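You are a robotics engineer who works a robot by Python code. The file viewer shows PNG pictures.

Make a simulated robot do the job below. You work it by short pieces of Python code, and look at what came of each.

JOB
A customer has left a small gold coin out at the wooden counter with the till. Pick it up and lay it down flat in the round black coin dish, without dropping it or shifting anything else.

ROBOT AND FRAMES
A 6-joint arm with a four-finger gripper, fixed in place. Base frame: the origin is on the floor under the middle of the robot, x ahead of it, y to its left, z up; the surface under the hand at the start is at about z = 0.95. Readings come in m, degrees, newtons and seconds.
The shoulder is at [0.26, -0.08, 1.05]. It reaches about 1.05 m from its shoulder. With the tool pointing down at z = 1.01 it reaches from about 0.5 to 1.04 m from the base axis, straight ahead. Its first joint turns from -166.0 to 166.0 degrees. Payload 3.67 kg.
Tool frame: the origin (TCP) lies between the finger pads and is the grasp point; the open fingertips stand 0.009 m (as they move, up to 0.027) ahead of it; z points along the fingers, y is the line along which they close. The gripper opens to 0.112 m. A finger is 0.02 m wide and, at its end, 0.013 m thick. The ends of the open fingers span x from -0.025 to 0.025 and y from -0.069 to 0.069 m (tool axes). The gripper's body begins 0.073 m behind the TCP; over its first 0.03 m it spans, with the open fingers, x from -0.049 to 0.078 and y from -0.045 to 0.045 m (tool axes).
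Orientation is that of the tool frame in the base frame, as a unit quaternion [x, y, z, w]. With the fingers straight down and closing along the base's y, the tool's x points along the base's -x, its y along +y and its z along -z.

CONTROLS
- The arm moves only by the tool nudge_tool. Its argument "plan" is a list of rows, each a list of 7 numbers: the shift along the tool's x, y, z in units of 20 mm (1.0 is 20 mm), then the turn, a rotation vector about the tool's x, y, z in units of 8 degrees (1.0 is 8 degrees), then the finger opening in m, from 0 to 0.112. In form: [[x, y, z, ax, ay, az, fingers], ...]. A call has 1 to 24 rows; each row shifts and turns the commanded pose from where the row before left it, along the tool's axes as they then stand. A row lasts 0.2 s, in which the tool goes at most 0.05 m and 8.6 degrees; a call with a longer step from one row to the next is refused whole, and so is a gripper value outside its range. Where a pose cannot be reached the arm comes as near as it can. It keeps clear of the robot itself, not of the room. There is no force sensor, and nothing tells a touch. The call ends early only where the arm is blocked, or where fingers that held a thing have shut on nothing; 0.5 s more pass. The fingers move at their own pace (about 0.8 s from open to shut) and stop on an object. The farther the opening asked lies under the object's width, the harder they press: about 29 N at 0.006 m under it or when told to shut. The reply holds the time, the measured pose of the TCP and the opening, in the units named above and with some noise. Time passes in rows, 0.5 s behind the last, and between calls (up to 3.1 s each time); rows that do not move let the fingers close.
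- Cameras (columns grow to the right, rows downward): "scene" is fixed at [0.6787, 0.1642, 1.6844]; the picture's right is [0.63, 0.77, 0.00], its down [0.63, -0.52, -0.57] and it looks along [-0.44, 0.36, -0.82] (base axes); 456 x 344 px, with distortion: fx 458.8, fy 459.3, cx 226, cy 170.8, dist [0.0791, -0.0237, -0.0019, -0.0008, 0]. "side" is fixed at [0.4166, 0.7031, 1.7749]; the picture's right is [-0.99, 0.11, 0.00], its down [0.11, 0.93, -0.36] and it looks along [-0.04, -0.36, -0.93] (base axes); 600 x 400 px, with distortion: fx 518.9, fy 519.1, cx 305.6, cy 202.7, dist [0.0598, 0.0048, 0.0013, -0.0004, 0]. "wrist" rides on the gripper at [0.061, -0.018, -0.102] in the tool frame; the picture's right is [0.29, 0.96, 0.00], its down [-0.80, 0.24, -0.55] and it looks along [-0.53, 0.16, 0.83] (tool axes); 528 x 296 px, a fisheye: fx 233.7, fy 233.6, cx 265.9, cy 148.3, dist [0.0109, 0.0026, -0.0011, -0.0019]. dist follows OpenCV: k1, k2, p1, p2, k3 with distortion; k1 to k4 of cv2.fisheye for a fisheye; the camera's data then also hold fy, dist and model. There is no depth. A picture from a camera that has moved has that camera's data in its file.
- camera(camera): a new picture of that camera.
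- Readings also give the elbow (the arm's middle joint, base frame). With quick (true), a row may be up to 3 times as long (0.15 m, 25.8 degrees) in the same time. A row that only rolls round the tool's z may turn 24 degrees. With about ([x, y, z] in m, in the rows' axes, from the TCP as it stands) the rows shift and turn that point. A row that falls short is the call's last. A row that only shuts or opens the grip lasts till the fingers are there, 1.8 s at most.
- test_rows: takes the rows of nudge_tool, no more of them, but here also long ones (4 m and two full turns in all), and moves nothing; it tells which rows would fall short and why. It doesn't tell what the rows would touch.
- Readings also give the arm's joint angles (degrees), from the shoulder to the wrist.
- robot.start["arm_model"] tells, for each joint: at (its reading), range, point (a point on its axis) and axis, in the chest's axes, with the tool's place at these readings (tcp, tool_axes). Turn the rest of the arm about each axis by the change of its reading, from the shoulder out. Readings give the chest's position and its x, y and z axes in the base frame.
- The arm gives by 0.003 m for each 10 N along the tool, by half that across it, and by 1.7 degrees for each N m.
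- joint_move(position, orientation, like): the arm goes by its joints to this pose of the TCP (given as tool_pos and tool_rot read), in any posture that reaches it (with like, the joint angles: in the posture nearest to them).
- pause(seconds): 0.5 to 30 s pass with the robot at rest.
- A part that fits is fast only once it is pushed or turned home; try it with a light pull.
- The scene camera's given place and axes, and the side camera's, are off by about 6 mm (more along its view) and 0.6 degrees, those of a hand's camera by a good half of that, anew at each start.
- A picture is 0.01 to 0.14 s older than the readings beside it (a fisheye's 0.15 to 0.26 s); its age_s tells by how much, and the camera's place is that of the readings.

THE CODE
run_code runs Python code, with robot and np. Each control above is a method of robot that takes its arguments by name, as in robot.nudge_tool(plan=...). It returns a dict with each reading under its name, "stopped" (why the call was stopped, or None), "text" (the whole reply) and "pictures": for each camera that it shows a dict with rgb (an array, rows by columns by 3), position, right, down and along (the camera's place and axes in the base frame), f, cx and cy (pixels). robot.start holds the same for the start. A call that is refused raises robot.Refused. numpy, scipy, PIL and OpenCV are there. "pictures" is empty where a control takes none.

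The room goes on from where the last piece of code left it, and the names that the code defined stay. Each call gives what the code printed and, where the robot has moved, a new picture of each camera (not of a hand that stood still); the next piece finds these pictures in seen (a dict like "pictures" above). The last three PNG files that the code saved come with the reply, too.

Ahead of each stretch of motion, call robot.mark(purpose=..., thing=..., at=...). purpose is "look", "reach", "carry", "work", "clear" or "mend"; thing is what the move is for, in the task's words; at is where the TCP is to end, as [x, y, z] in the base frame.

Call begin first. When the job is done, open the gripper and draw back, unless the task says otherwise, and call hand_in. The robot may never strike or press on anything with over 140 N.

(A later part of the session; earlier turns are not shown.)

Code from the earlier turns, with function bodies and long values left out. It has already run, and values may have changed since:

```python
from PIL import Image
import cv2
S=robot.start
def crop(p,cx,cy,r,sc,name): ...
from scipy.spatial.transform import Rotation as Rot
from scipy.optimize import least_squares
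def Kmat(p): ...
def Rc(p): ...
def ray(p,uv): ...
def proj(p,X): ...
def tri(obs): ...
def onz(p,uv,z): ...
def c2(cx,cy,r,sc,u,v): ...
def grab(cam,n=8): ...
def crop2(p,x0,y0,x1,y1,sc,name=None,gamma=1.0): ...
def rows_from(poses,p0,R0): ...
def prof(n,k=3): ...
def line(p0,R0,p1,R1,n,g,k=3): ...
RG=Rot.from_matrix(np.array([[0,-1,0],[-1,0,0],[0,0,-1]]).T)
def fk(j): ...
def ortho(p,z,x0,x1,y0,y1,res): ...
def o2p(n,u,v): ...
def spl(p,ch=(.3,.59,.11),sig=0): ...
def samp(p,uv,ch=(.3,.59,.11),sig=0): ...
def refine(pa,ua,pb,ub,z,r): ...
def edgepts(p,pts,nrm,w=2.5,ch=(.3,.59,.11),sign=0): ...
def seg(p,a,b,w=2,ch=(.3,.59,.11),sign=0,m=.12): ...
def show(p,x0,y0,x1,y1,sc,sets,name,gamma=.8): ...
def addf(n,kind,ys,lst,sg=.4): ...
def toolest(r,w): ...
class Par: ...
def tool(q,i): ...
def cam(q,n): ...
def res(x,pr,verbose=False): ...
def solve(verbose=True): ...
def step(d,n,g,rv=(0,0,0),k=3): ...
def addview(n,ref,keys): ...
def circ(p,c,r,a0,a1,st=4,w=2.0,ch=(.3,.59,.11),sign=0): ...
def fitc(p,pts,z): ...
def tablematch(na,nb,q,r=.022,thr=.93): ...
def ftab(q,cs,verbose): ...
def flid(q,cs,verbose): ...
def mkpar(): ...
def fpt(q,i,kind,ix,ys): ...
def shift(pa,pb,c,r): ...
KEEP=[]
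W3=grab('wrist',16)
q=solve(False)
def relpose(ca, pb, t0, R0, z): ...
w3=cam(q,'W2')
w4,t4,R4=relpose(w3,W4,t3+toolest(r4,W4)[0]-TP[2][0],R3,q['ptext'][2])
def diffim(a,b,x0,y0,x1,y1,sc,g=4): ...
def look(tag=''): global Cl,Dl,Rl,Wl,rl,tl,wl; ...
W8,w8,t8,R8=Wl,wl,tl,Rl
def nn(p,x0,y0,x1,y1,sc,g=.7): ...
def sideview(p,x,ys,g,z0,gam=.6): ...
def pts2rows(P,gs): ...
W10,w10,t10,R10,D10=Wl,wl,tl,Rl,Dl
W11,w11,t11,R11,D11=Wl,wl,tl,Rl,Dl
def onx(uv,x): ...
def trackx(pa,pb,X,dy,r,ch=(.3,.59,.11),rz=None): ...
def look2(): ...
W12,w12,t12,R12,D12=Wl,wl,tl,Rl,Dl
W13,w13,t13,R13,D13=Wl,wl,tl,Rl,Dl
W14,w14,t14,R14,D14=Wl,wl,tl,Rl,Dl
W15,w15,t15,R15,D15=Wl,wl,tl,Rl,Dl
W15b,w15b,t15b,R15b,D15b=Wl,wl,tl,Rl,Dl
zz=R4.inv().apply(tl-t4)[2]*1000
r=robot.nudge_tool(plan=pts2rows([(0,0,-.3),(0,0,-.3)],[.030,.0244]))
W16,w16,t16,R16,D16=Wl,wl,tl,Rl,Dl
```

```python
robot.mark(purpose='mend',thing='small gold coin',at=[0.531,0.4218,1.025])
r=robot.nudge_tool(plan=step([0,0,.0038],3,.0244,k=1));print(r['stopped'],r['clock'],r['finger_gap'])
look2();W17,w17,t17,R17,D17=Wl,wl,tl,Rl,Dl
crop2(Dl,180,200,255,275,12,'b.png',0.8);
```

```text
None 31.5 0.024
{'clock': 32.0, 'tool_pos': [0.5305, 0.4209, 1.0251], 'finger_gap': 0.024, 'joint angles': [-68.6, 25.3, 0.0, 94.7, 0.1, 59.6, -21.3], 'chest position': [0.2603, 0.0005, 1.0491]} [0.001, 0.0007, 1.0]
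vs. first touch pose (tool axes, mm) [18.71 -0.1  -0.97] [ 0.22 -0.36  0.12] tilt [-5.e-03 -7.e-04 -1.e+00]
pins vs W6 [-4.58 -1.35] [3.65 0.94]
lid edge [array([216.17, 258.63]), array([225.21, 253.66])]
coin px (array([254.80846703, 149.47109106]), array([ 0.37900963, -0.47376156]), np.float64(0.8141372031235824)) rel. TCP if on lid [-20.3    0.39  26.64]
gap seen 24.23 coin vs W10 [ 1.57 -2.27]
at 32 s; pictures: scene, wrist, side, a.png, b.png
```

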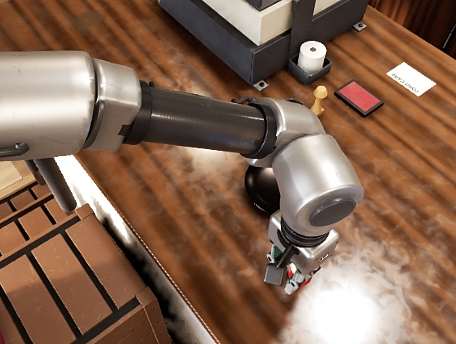

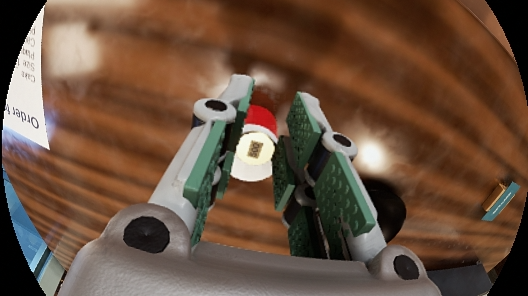

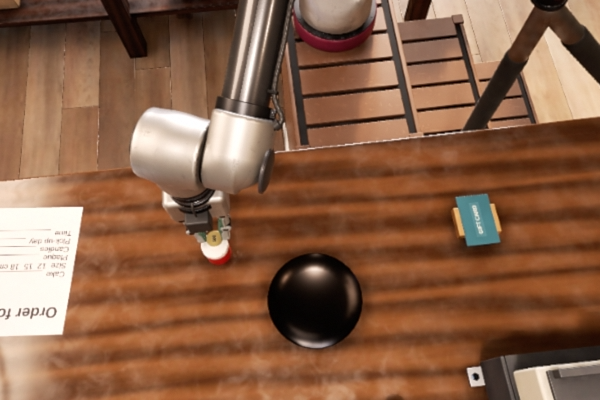

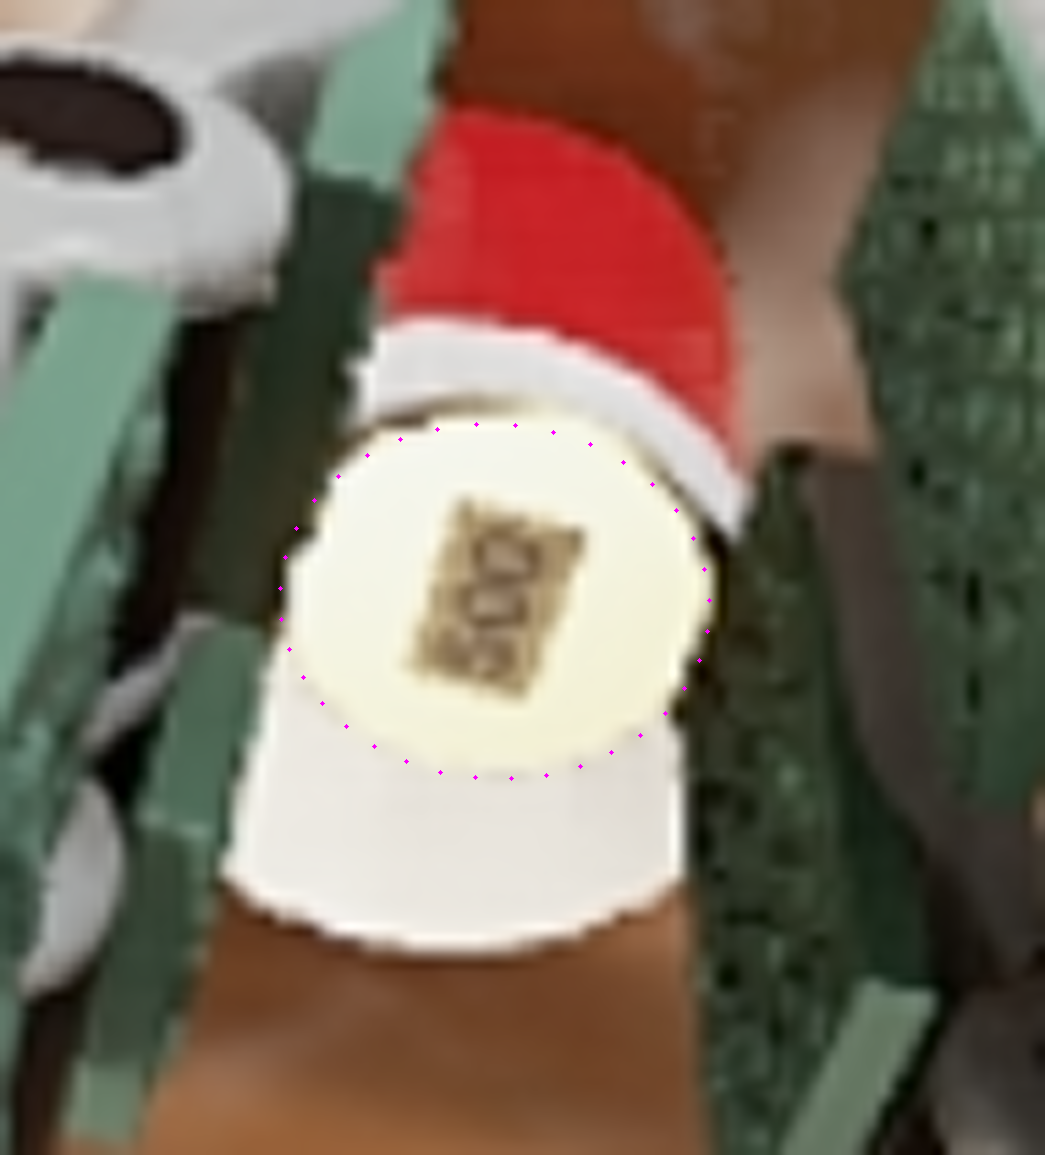

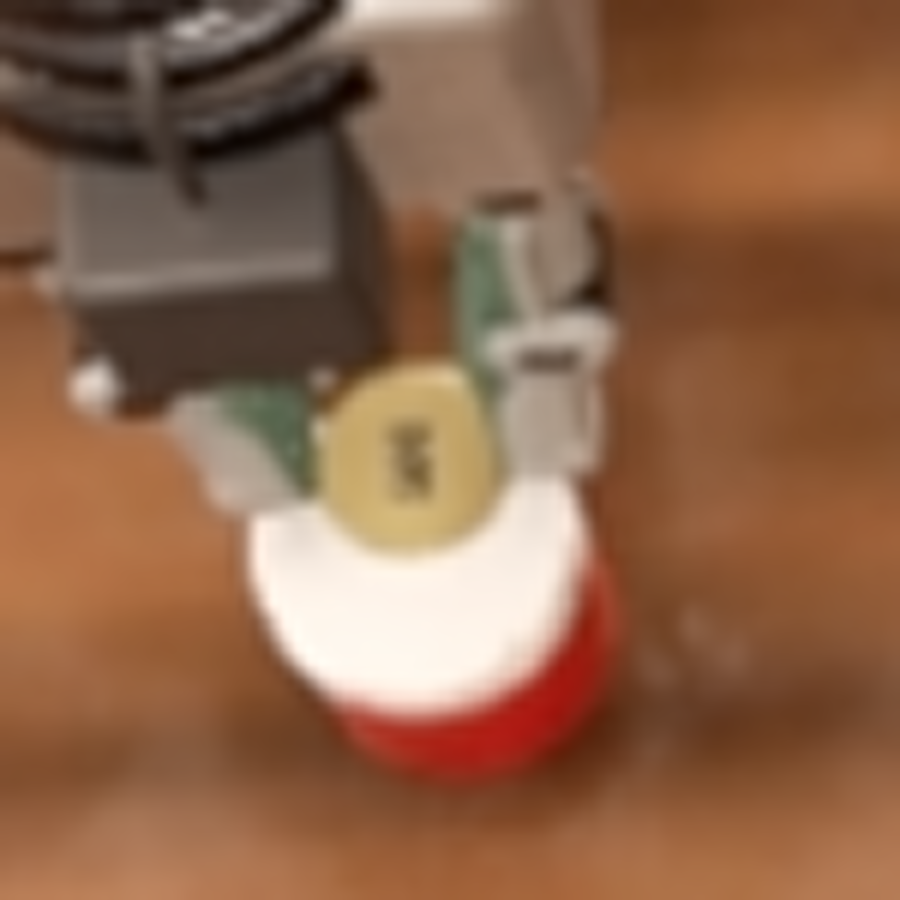

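```python
def outline(w,c0):
    a=np.radians(np.arange(0,360,5));rr=np.arange(.010,.0165,.00005);out=[]
    for t in a:
        uv=proj(w,c0+rr[:,None]*np.array([np.cos(t),np.sin(t),0]));out.append(np.stack([samp(w,uv,ch) for ch in((1,0,0),(0,1,0),(0,0,1))],1))
    return np.array(out)
ims=[]
for w,u in ((w3,(263,115.02)),(w4,(265.19,123.93)),(w8,(263.22,123.47)),(w10,(253.36,151.52)),(w12,(253.64,152.33)),(w14,(255.8,151.1)),(w15,(254.76,149.34))):
    o_=outline(w,onz(w,np.array(u),.9997));im=cv2.resize(np.clip(o_,0,255).astype(np.uint8),(260,720),interpolation=cv2.INTER_LINEAR)
    for k in(80,120,160,200): im[::5,k]=(0,0,255)
    ims.append(im)
Image.fromarray(np.hstack(ims)).save('a.png')
acc=[]
for w,u in ((w10,(253.36,151.52)),(w12,(253.64,152.33)),(w14,(255.8,151.1)),(w15,(254.76,149.34)),(w15b,(254.05,149.81))):
    c=onz(w,np.array(u),.9997);acc.append(ortho(w,.9997,c[0]-.02,c[0]+.02001,c[1]-.02001,c[1]+.02,.00005)[:800,:800])
acc2=[]
for w,u in ((w3,(263,115.02)),(w4,(265.19,123.93)),(w8,(263.22,123.47))):
    c=onz(w,np.array(u),.9997);acc2.append(ortho(w,.9997,c[0]-.02,c[0]+.02001,c[1]-.02001,c[1]+.02,.00005)[:800,:800])
im=np.clip(np.hstack([np.mean(acc,0),np.mean(acc2,0)]),0,255).astype(np.uint8).copy()
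for x0 in(400,1200):
    for t in np.radians(np.arange(0,360,6)): cv2.circle(im,(int(x0+253*np.cos(t)),int(400+253*np.sin(t))),1,(0,0,255),-1)
Image.fromarray(im).save('b.png')
```

```text
at 32 s; pictures: a.png, b.png
```

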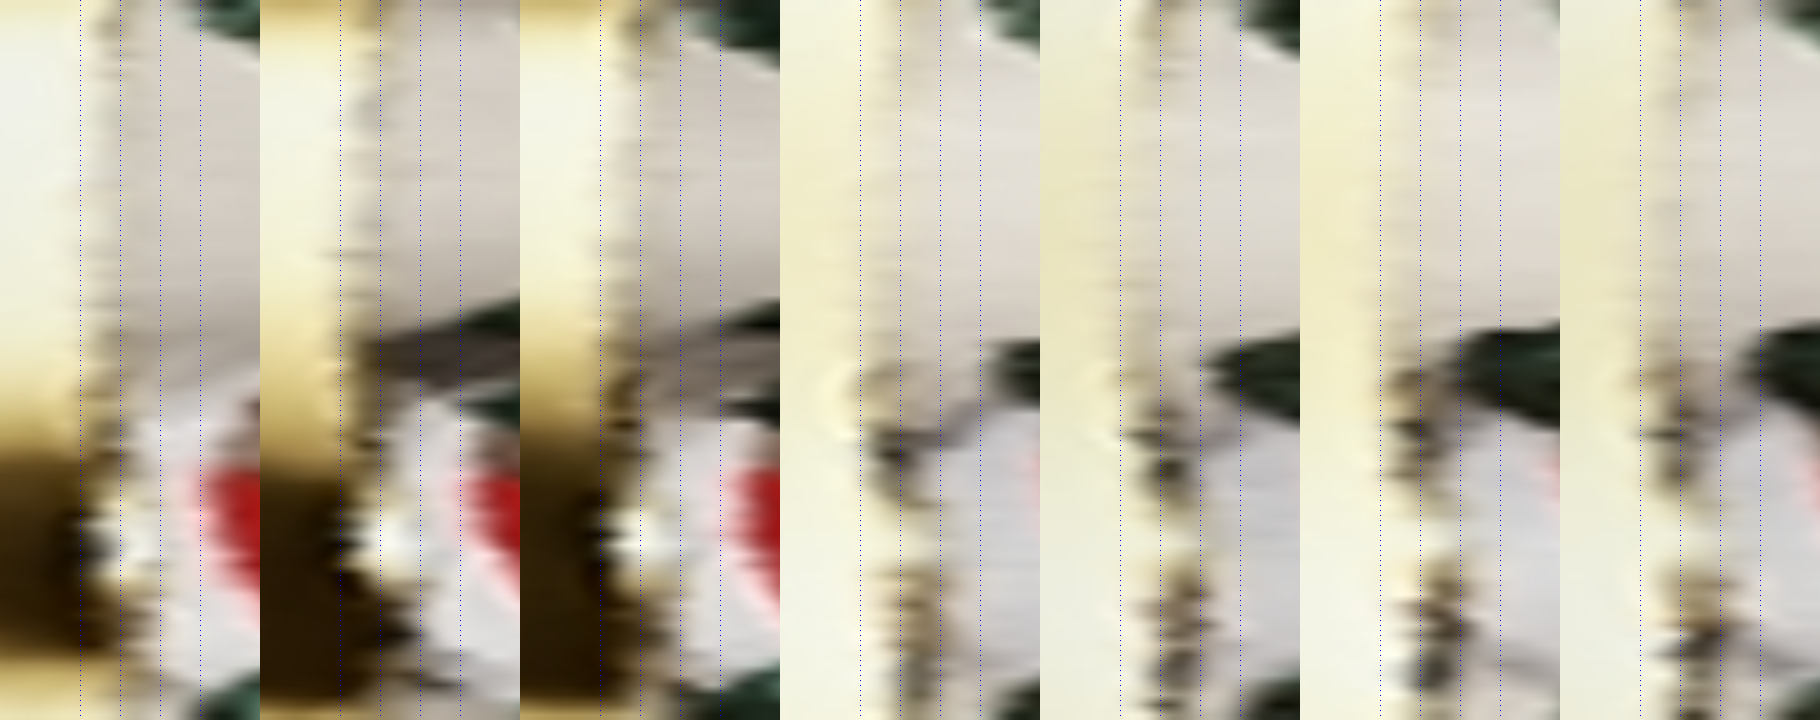

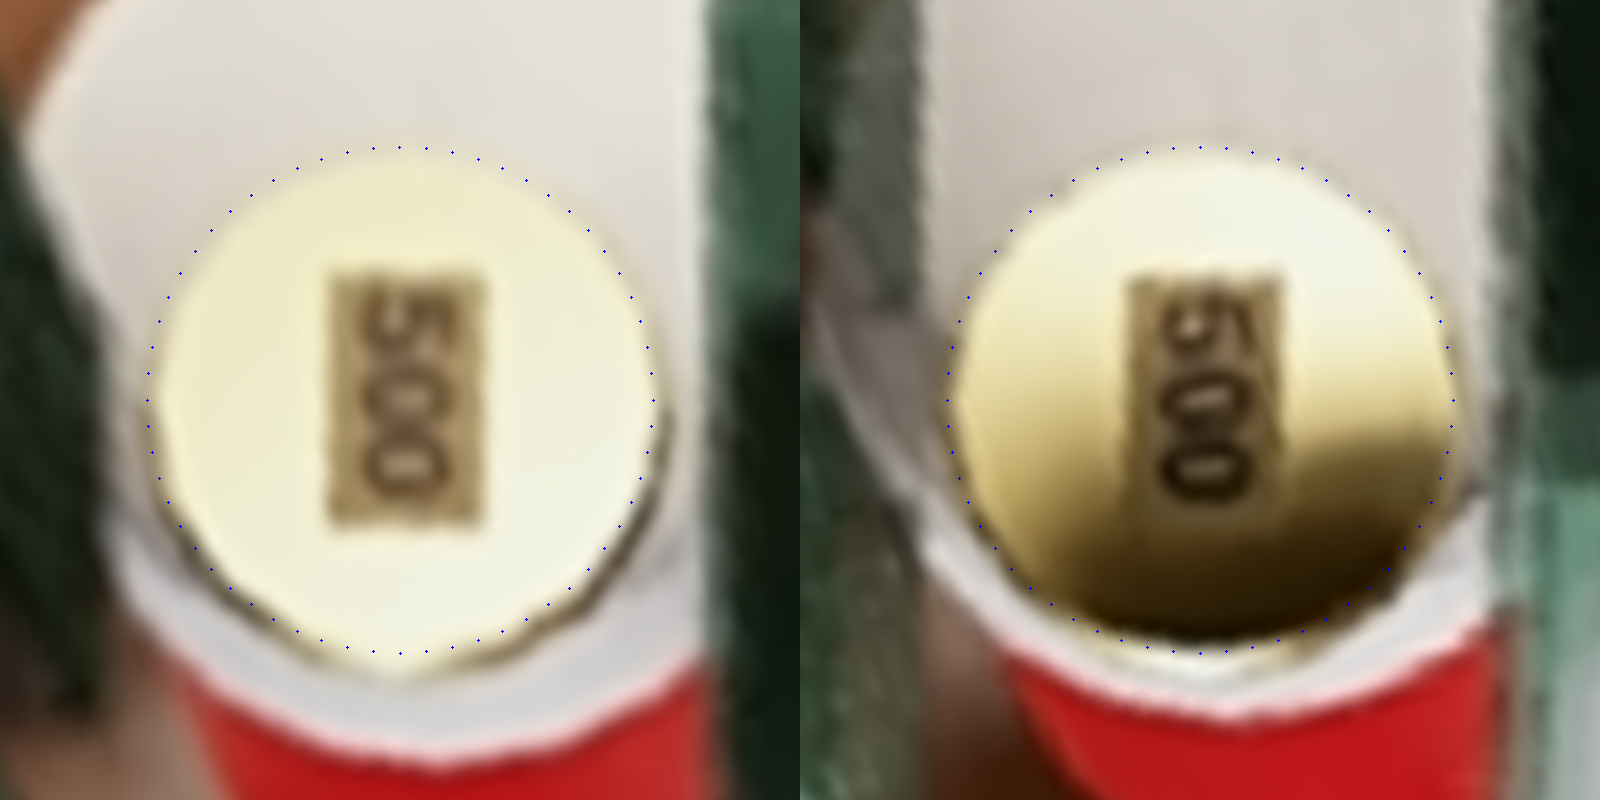

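```python
robot.mark(purpose='mend',thing='small gold coin',at=[0.531,0.4218,1.0285])
r=robot.nudge_tool(plan=pts2rows([(0,0,-3.5),(0,.1,-6.6),(0,.25,-6.6),(0,.25,-6.6),(0,.25,-6.6)],[.0244,.0244,.0244,.0295,.0253]));print(r['stopped'],r['clock'],r['finger_gap'])
look2();W18,w18,t18,R18,D18=Wl,wl,tl,Rl,Dl
```

```text
None 33.7 0.0258
{'clock': 34.2, 'tool_pos': [0.5322, 0.4218, 1.0278], 'finger_gap': 0.0258, 'joint angles': [-68.7, 25.3, 0.0, 94.0, -0.1, 60.7, -21.1], 'chest position': [0.2605, 0.0008, 1.049]} [0.0013, 0.001, 1.0]
vs. first touch pose (tool axes, mm) [18.25  0.11 -4.09] [0.17 0.11 0.27] tilt [ 3.2e-03  2.0e-04 -1.0e+00]
pins vs W6 [-7.26 -2.08] [5.13 1.32]
lid edge [array([216.16, 258.64]), array([225.03, 253.51])]
coin px (array([254.01990502, 146.65805627]), array([-0.41863384, -0.4148948 ]), np.float64(0.8232779393548105)) rel. TCP if on lid [-20.26  -0.27  29.59]
gap seen 25.89 coin vs W10 [ 0.84 -5.04]
at 34 s; pictures: scene, wrist, side, a.png
```

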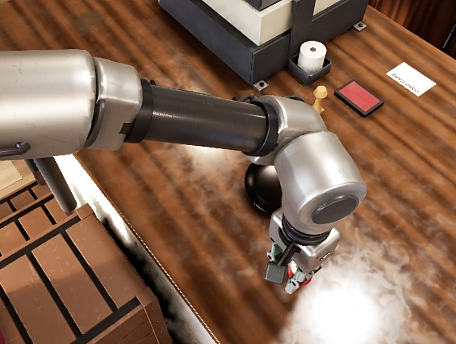

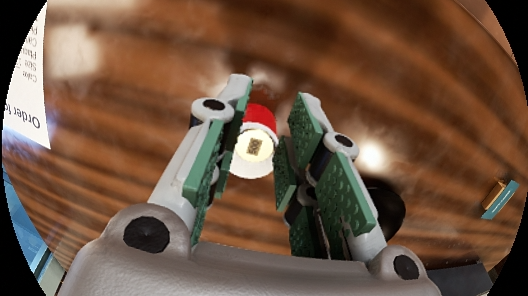

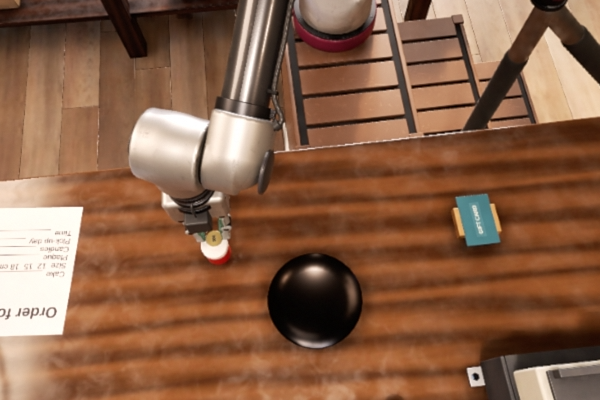

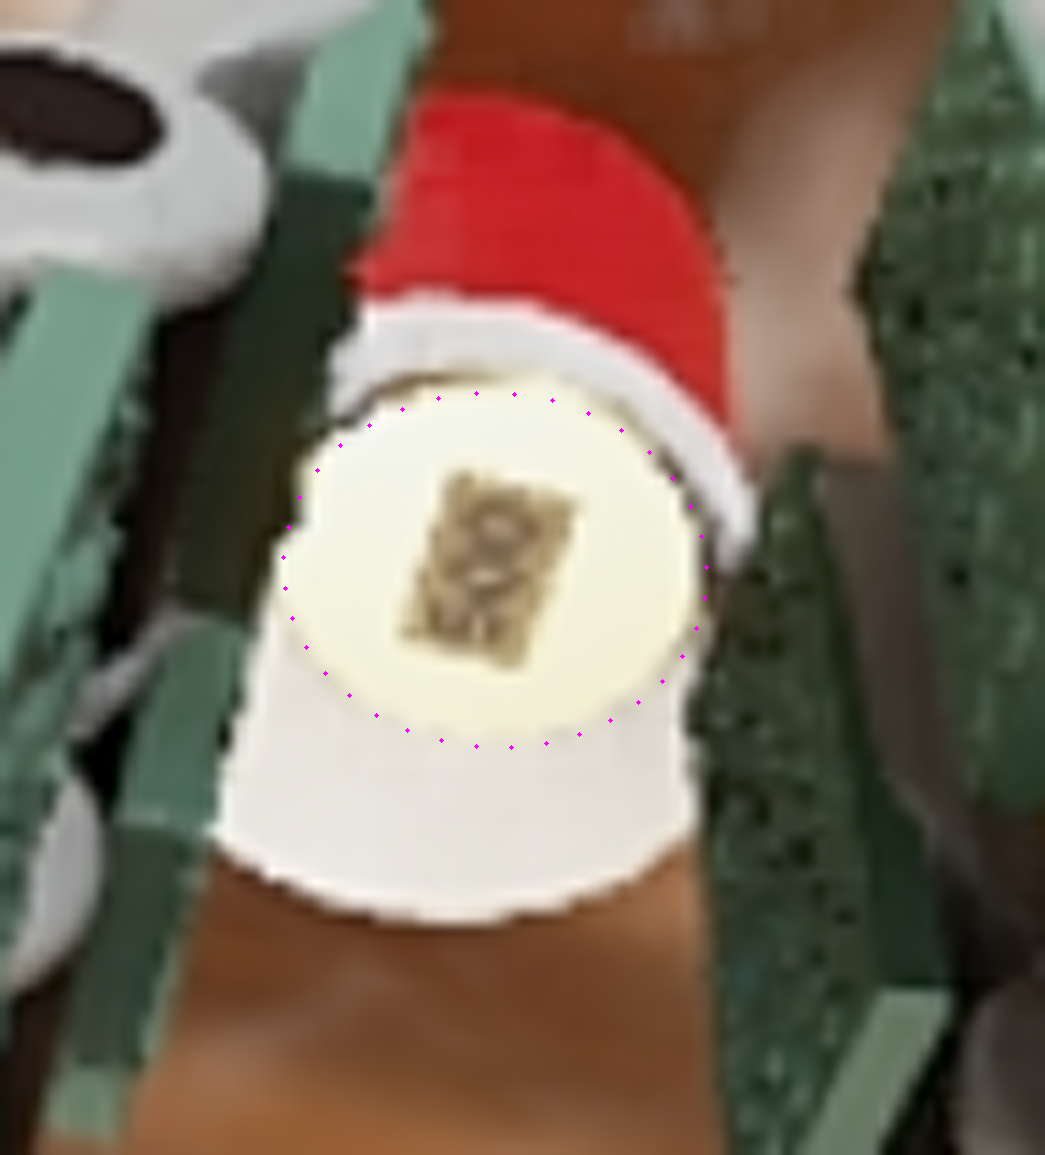

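```python
robot.mark(purpose='reach',thing='small gold coin',at=[0.531,0.4218,1.025])
r=robot.nudge_tool(plan=pts2rows([(0,-.4,1.3),(0,-.4,2.9),(0,-.4,4.5),(0,-.4,6.1)],[.0253]*4));print(r['stopped'],r['clock'],r['finger_gap'])
look2();W19,w19,t19,R19,D19=Wl,wl,tl,Rl,Dl
```

```text
None 35.3 0.026
{'clock': 35.8, 'tool_pos': [0.5316, 0.4226, 1.0244], 'finger_gap': 0.026, 'joint angles': [-68.6, 25.4, 0.0, 94.6, 0.0, 59.8, -21.2], 'chest position': [0.2604, 0.0008, 1.049]} [0.0012, 0.0009, 1.0]
vs. first touch pose (tool axes, mm) [18.75 -0.23 -0.23] [ 0.22 -0.15  0.26] tilt [-1.4e-03 -6.0e-04 -1.0e+00]
pins vs W6 [-7.4 -2.1] [5.29 1.34]
lid edge [array([216.16, 258.53]), array([225.  , 253.47])]
coin px (array([254.31936381, 150.11288175]), array([-0.27304482, -0.77933048]), np.float64(0.813272031216713)) rel. TCP if on lid [-20.34   0.1   25.83]
gap seen 26.0 coin vs W10 [ 1.08 -1.5 ]
at 36 s; pictures: scene, wrist, side, a.png
```

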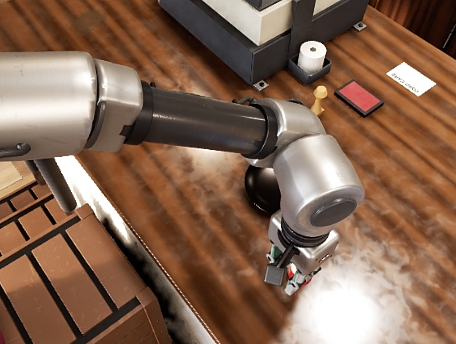

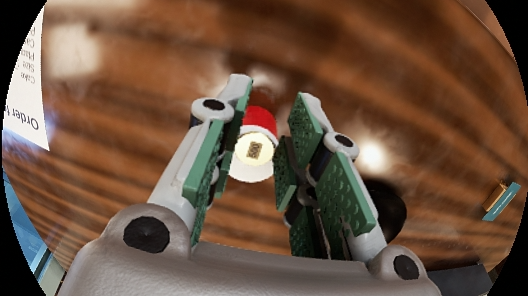

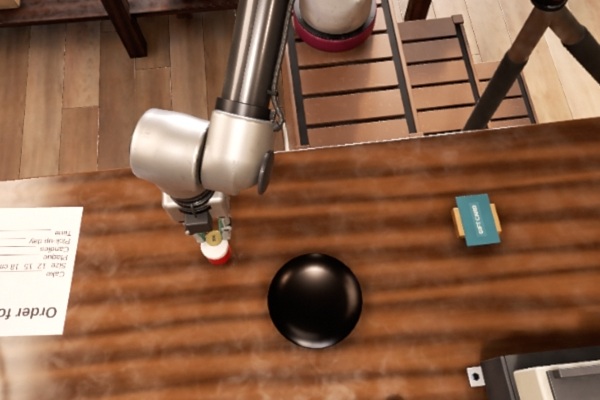

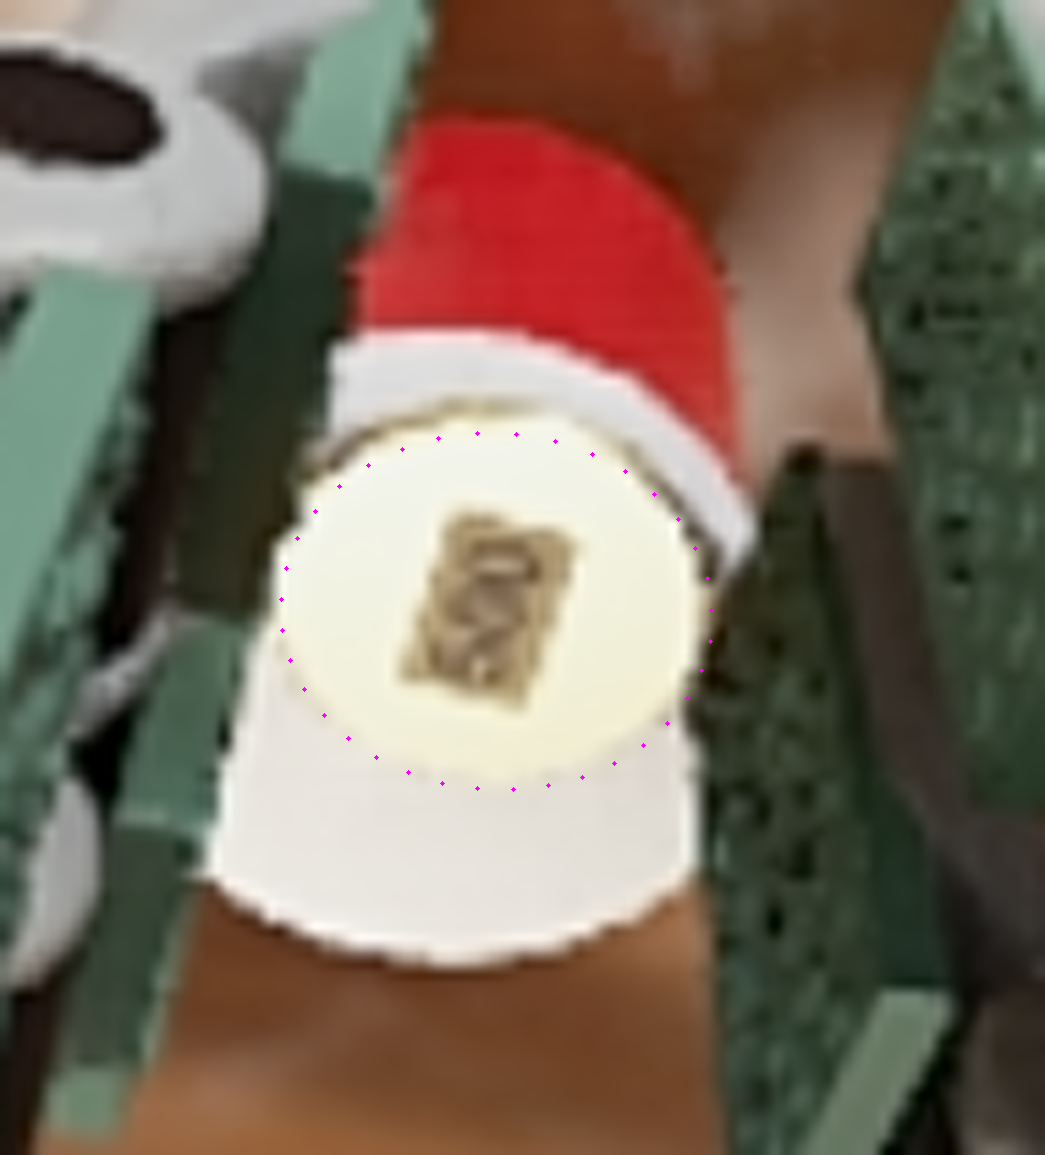

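```python
robot.mark(purpose='carry',thing='small gold coin',at=[0.384,0.535,0.985])
r=robot.nudge_tool(plan=step([0,0,-.006],3,.0253,k=1));print(r['stopped'],r['clock'],r['finger_gap'])
We=grab('wrist',12);KEEP.append(We)
look2();W20,w20,t20,R20,D20=Wl,wl,tl,Rl,Dl
print('coin in hand',shift(W19,We,(254,150),7),shift(W19,W20,(254,150),7))
crop2(Dl,180,200,255,275,12,'b.png',0.8);
```

```text
None 36.7 0.0257
{'clock': 37.2, 'tool_pos': [0.5315, 0.4206, 1.0286], 'finger_gap': 0.0257, 'joint angles': [-68.6, 25.3, 0.0, 94.3, -0.1, 60.5, -21.2], 'chest position': [0.2606, 0.0008, 1.049]} [0.0013, 0.001, 1.0]
vs. first touch pose (tool axes, mm) [19.36 -0.41 -3.11] [0.18 0.13 0.27] tilt [ 0.0036  0.     -1.    ]
pins vs W6 [-7.33 -2.08] [5.12 1.31]
lid edge [array([216.15, 258.38]), array([224.98, 253.43])]
coin px (array([254.70552479, 148.6080344 ]), array([-0.00573176, -0.8521947 ]), np.float64(0.8265368950387104)) rel. TCP if on lid [-20.96   0.43  28.6 ]
gap seen 25.9 coin vs W10 [ 1.47 -3.14]
coin in hand [-0.47  0.11] [ 0.39 -1.59]
at 37 s; pictures: scene, wrist, side, a.png, b.png
```

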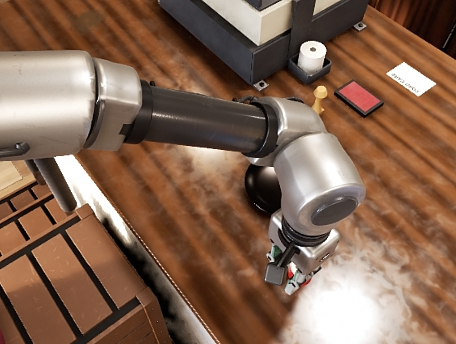

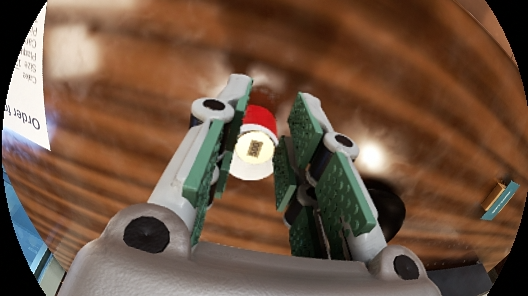

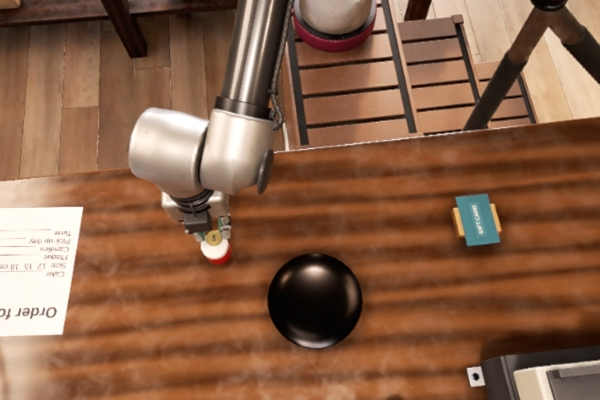

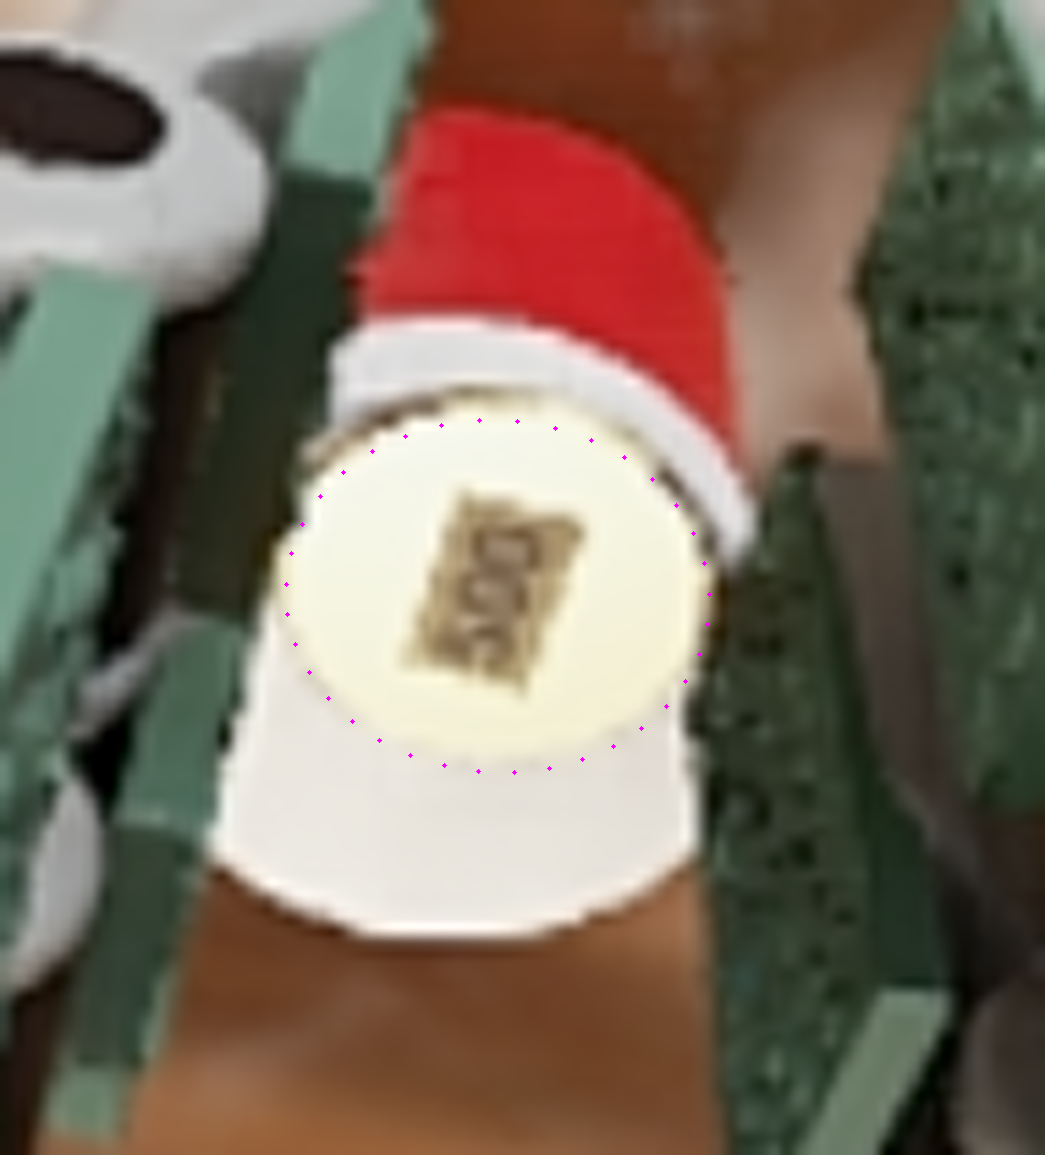

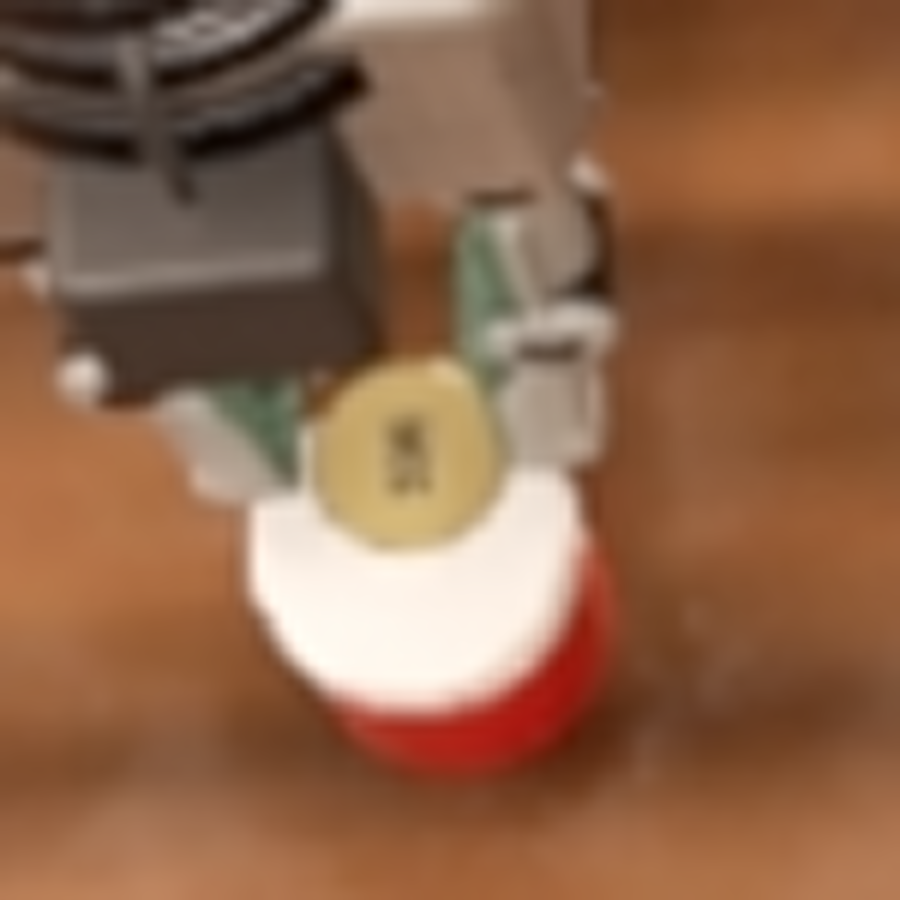

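```python
we,te,Re=relpose(w4,We,t20,R20,q['ptext'][2]);print('early',(R4.inv().apply(te-t4)*1000).round(2),np.degrees((R4.inv()*Re).as_rotvec()).round(2))
for n,w,t,R,u0 in (('10',w10,t10,R10,(253.4,151.5)),('11',w11,t11,R11,(253.8,150.3)),('12',w12,t12,R12,(253.6,152.3)),('13',w13,t13,R13,(250.7,150.7)),('14',w14,t14,R14,(255.8,151.1)),('15',w15,t15,R15,(254.8,149.3)),('15b',w15b,t15b,R15b,(254,149.8)),('16',w16,t16,R16,(254.7,149.1)),('17',w17,t17,R17,(254.8,149.5)),('18',w18,t18,R18,(254,146.7)),('19',w19,t19,R19,(254.3,150.1)),('e',we,te,Re,(253.9,150.2)),('20',w20,t20,R20,(254.7,148.6))):
    L=np.array([.5313,.4517,.9975])
    l=onz(w,circ(w,L,.0205,68,112,2,w=3,sign=-1),L[2]);s=least_squares(lambda v:np.linalg.norm(l[:,:2]-v,axis=1)-.0208,L[:2],x_scale=.001).x
    u=refine(w15,np.array([254.76,149.34]),w,np.array(u0,float),.9997,.007)[0];c=onz(w,u,.9997)
    g=w['rs'][0].get('finger_gap') if False else None
    print(n,'level',round((R.apply([-.02,0,.0267])+t)[2]*1000,2),'lid',(s*1000).round(2),'coin',(c[:2]*1000).round(2),'diff',((c[:2]-s)*1000).round(2))
Image.fromarray(np.hstack([crop2(p,225,118,285,185,10,None,2.0) for p in(W19,We,W20)])).save('a.png')
print([trackx(W18,p,fpt(q,2,'mid',1,s)-[0,s*.0022,0],0,.0075) for p in(W19,We,W20) for s in(-1,1)])
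print([trackx(W18,p,fpt(q,2,'top',2,1)+[0,.003-.0022,0],0,.004) for p in(W19,We,W20)])
```

```text
early [19.66  0.05 -1.3 ] [0.18 0.09 0.27]
10 level 998.41 lid [530.18 450.55] coin [530.5  441.28] diff [ 0.32 -9.26]
11 level 999.97 lid [529.7  450.52] coin [530.28 441.33] diff [ 0.58 -9.19]
12 level 998.43 lid [530.26 451.23] coin [530.42 442.22] diff [ 0.17 -9.01]
13 level 1000.09 lid [532.02 451.61] coin [532.4  442.23] diff [ 0.38 -9.38]
14 level 999.35 lid [531.16 451.36] coin [530.68 442.33] diff [-0.48 -9.03]
15 level 998.65 lid [531.77 451.21] coin [530.61 442.26] diff [-1.15 -8.95]
15b level 998.93 lid [532.   451.19] coin [530.67 442.25] diff [-1.32 -8.93]
16 level 1000.17 lid [531.55 451.29] coin [530.23 442.22] diff [-1.32 -9.07]
17 level 999.63 lid [532.16 451.19] coin [530.52 441.85] diff [-1.64 -9.34]
18 level 1002.59 lid [531.34 451.29] coin [530.95 442.07] diff [-0.38 -9.22]
19 level 998.83 lid [531.32 451.2 ] coin [530.98 441.8 ] diff [-0.33 -9.39]
e level 999.81 lid [531.44 450.86] coin [530.84 441.65] diff [-0.6  -9.21]
20 level 1001.6 lid [532.65 450.8 ] coin [530.84 441.58] diff [-1.81 -9.21]
[(np.float64(-0.03), np.float64(-0.01), np.float64(1.0)), (np.float64(0.07), np.float64(0.01), np.float64(1.0)), (np.float64(0.01), np.float64(-0.01), np.float64(1.0)), (np.float64(0.02), np.float64(-0.01), np.float64(1.0)), (np.float64(0.0), np.float64(-0.01), np.float64(1.0)), (np.float64(0.0), np.float64(-0.01), np.float64(1.0))]
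[(np.float64(0.09), np.float64(-0.05), np.float64(0.99)), (np.float64(0.02), np.float64(0.01), np.float64(0.99)), (np.float64(0.01), np.float64(-0.0), np.float64(1.0))]
at 37 s; pictures: a.png
```

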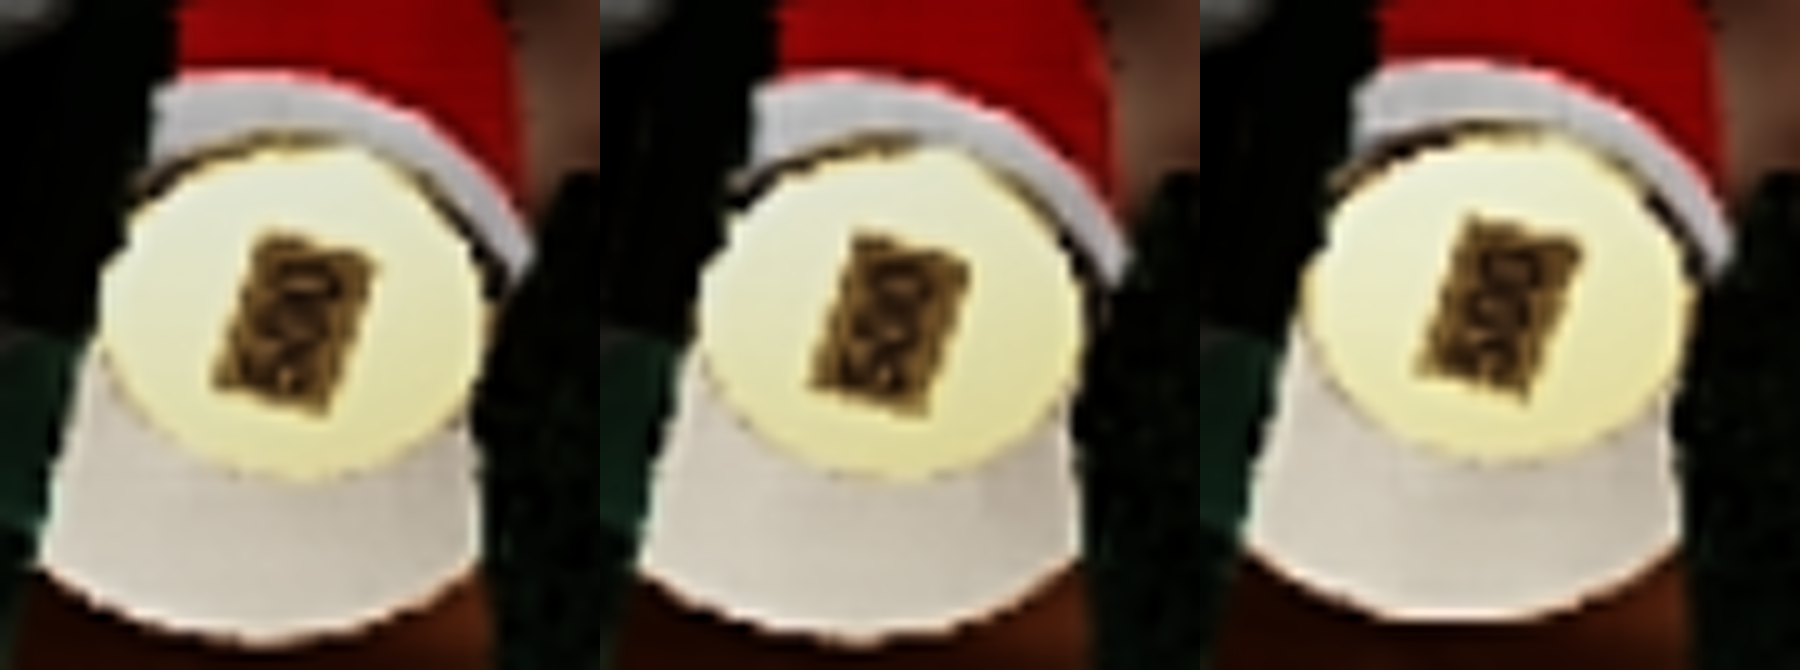

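```python
def Rface(az,th,up):
    a,t=np.radians([az,th]);z=np.array([np.cos(a)*np.cos(t),np.sin(a)*np.cos(t),-np.sin(t)]);u=np.array([np.cos(a)*np.sin(t),np.sin(a)*np.sin(t),np.cos(t)])
    y=u*up;return Rot.from_matrix(np.array([np.cross(y,z),y,z]).T)
A0=np.array(S['chest axes']).T;OFF=np.array([.0015,.0012,-.001])
def fkw(j): t,R=fk(j);return A0@t+S['chest position']+OFF,Rot.from_matrix(A0@R)
def ik(t,R,j0):
    idx=[0,1,3,4,5,6]
    def f(v):
        j=np.zeros(7);j[idx]=v;a,B=fkw(j);return np.r_[(a-t)*1000,np.degrees((R.inv()*B).as_rotvec())*3]
    s=least_squares(f,np.array(j0)[idx]);j=np.zeros(7);j[idx]=s.x;return j,np.abs(s.fun).max()
TIP=np.array([0,0,.0265])
for up in(-1,1):
    j=np.array(rl['joint angles']);print('up',up)
    ta,Ra=np.array([.531,.474,1.04]),RG
    Rb=Rface(90,12,up);tb=np.array([.531,.415,1.003])-Rb.apply([.015,0,.0265])
    Rd=Rface(120,42,up);td=np.array([.384,.548,.970])-Rd.apply([.015,0,.0265])
    for (t0,R0,t1,R1) in((ta,Ra,tb,Rb),(tb,Rb,td,Rd),(td,Rd,td+[0,0,.03],Rface(120,80,up))):
        print(' turn',np.degrees((R0.inv()*R1).magnitude()).round(1))
        for t,R,_ in line(t0,R0,t1,R1,6,0,k=1):
            j,e=ik(t,R,j);print('  ',j.round(0),round(e,2))
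    rows=rows_from(line(tl,Rl,tb+[0,-.01,.02],Rb,16,.016),tl,Rl);print(robot.test_rows(plan=rows)['text'])
```

```text
up -1
 turn 113.3
   [-72.  22.   0. 100.  -7.  44. -26.] 0.0
   [-72.  16.   0. 117. -19.  21. -26.] 0.0
   [-69.  13.   0. 126.  -0.   0. -60.] 8.58
   [-68.  13.   0. 137.  -8. -25. -67.] 0.0
   [-61.  17.   0. 145. -24. -51. -73.] 0.0
   [-52.  24.   0. 148. -40. -72. -85.] 0.0
 turn 42.2
   [-54.  23.   0. 146. -43. -64. -83.] 0.0
   [-57.  22.   0. 143. -48. -57. -80.] 0.0
   [-60.  21.   0. 139. -54. -50. -75.] 0.0
   [-62.  22.   0. 135. -62. -44. -68.] 0.0
   [-64.  23.   0. 131. -72. -40. -59.] 0.0
   [-66.  25.   0. 125. -86. -37. -48.] 0.0
 turn 38.0
   [ -66.   24.    0.  122. -100.  -33.  -34.] 0.0
   [ -65.   23.    0.  118. -118.  -32.  -18.] 0.0
   [ -65.   24.    0.  113. -135.  -34.   -0.] 0.0
   [ -66.   25.    0.  106. -150.  -39.   14.] 0.0
   [ -68.   26.    0.  100. -162.  -45.   26.] 0.0
   [ -69.   28.    0.   94. -170.  -52.   34.] 0.0
would fall short: row 8, 9, 10, 11, 12, 13, 14, 15 (row 8: the arm can't take that pose from this posture; short by 0.003 m and 8.0 degrees; another posture of the arm reaches the last pose)
up 1
 turn 113.3
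   [-65.  27.   0.  88.  15.  59. -20.] 0.0
   [-58.  25.   0.  95.  32.  52. -25.] 0.0
   [-52.  23.   0. 102.  53.  49. -34.] 0.0
   [-45.  22.   0. 109.  76.  49. -46.] 0.0
   [-39.  24.   0. 118.  98.  54. -59.] 0.0
   [-35.  27.   0. 128. 118.  65. -68.] 0.0
 turn 42.2
   [-40.  26.   0. 125. 113.  58. -63.] 0.0
   [-45.  25.   0. 121. 107.  52. -57.] 0.0
   [-50.  25.   0. 116. 100.  47. -48.] 0.0
   [-56.  26.   0. 111.  90.  43. -38.] 0.0
   [-61.  27.   0. 105.  79.  41. -26.] 0.0
   [-66.  29.   0. 100.  68.  40. -14.] 0.0
 turn 38.0
   [-69.  28.   0.  98.  55.  39.  -1.] 0.0
   [-72.  28.   0.  96.  43.  39.  12.] 0.0
   [-75.  28.   0.  94.  32.  41.  24.] 0.0
   [-77.  28.   0.  92.  22.  45.  33.] 0.0
   [-79.  29.   0.  89.  14.  50.  41.] 0.0
   [-81.  31.   0.  86.   8.  56.  47.] 0.0
every row is in reach
at 37 s; pictures: scene, wrist, side
```

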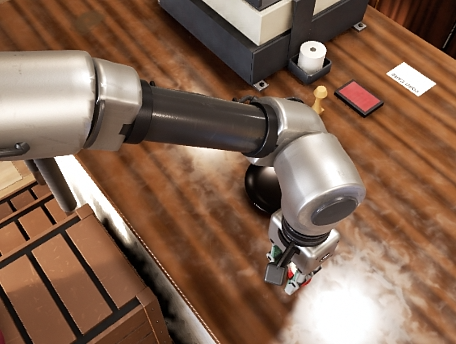

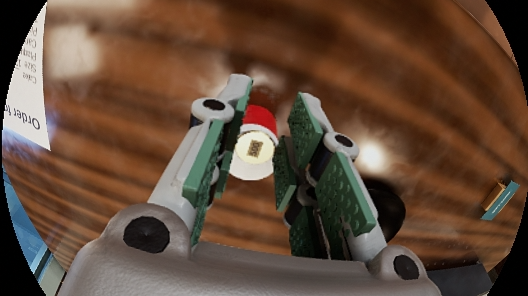

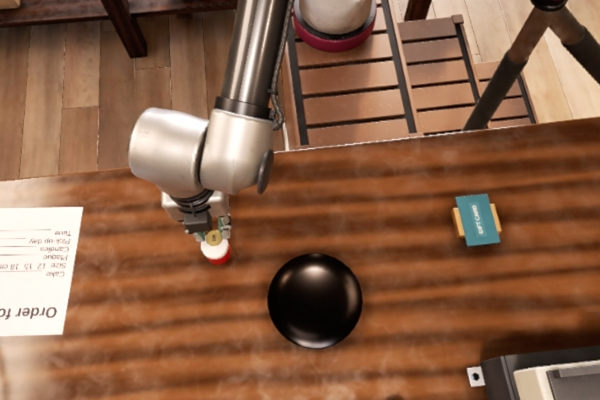

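```python
robot.mark(purpose='reach',thing='small gold coin',at=[0.531,0.4825,1.024])
Pp=[(0,0,-3),(-4,0,-6),(-15,0,-7),(-31,0,-7),(-47,0,-7),(-58,0,-6),(-61.5,0,-3),(-61.5,0,1),(-61.5,0,3.9)]
r=robot.nudge_tool(plan=pts2rows(Pp,[.0253]+[.002]*8));print(r['stopped'],r['clock'],r['finger_gap'])
cc=np.array([.53084,.44158,.9997])
look();W21,w21,t21,R21,D21=Wl,wl,tl,Rl,Dl
crop2(Wl,200,20,350,170,7,'a.png',.9);crop2(Dl,175,205,260,290,11,'b.png',0.8);crop2(Cl,265,220,350,305,11,'c.png',0.8)
g=rl['finger_gap']*1000;dy=(g-30.3)/2000;print([trackx(W3,Wl,fpt(q,2,'mid',1,s),s*dy,.0075) for s in(-1,1)])
```

```text
None 39.5 0.0
{'clock': 40.0, 'tool_pos': [0.531, 0.4836, 1.024], 'finger_gap': 0.0, 'joint angles': [-70.7, 32.6, 0.0, 82.4, 0.0, 65.1, -19.1], 'chest position': [0.2618, 0.0018, 1.0489]} [0.0013, 0.0012, 1.0]
vs. first touch pose (tool axes, mm) [-42.41  -0.48  -0.39] [0.07 0.21 0.3 ] tilt [ 0.0049  0.0019 -1.    ]
pins vs W6 [  6.06 -68.1 ] [-8.07 -6.01]
lid edge [array([216.5 , 255.53]), array([223.49, 253.52])]
coin px (array([285.26665601,  58.22775472]), array([-0.43747672, -0.20899637]), np.float64(0.6643983549503951)) rel. TCP if on lid [40.96 -0.1  26.08]
[(np.float64(15.85), np.float64(-2.42), np.float64(0.72)), (np.float64(-16.43), np.float64(-2.16), np.float64(0.76))]
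at 40 s; pictures: scene, wrist, side, a.png, b.png, c.png
```

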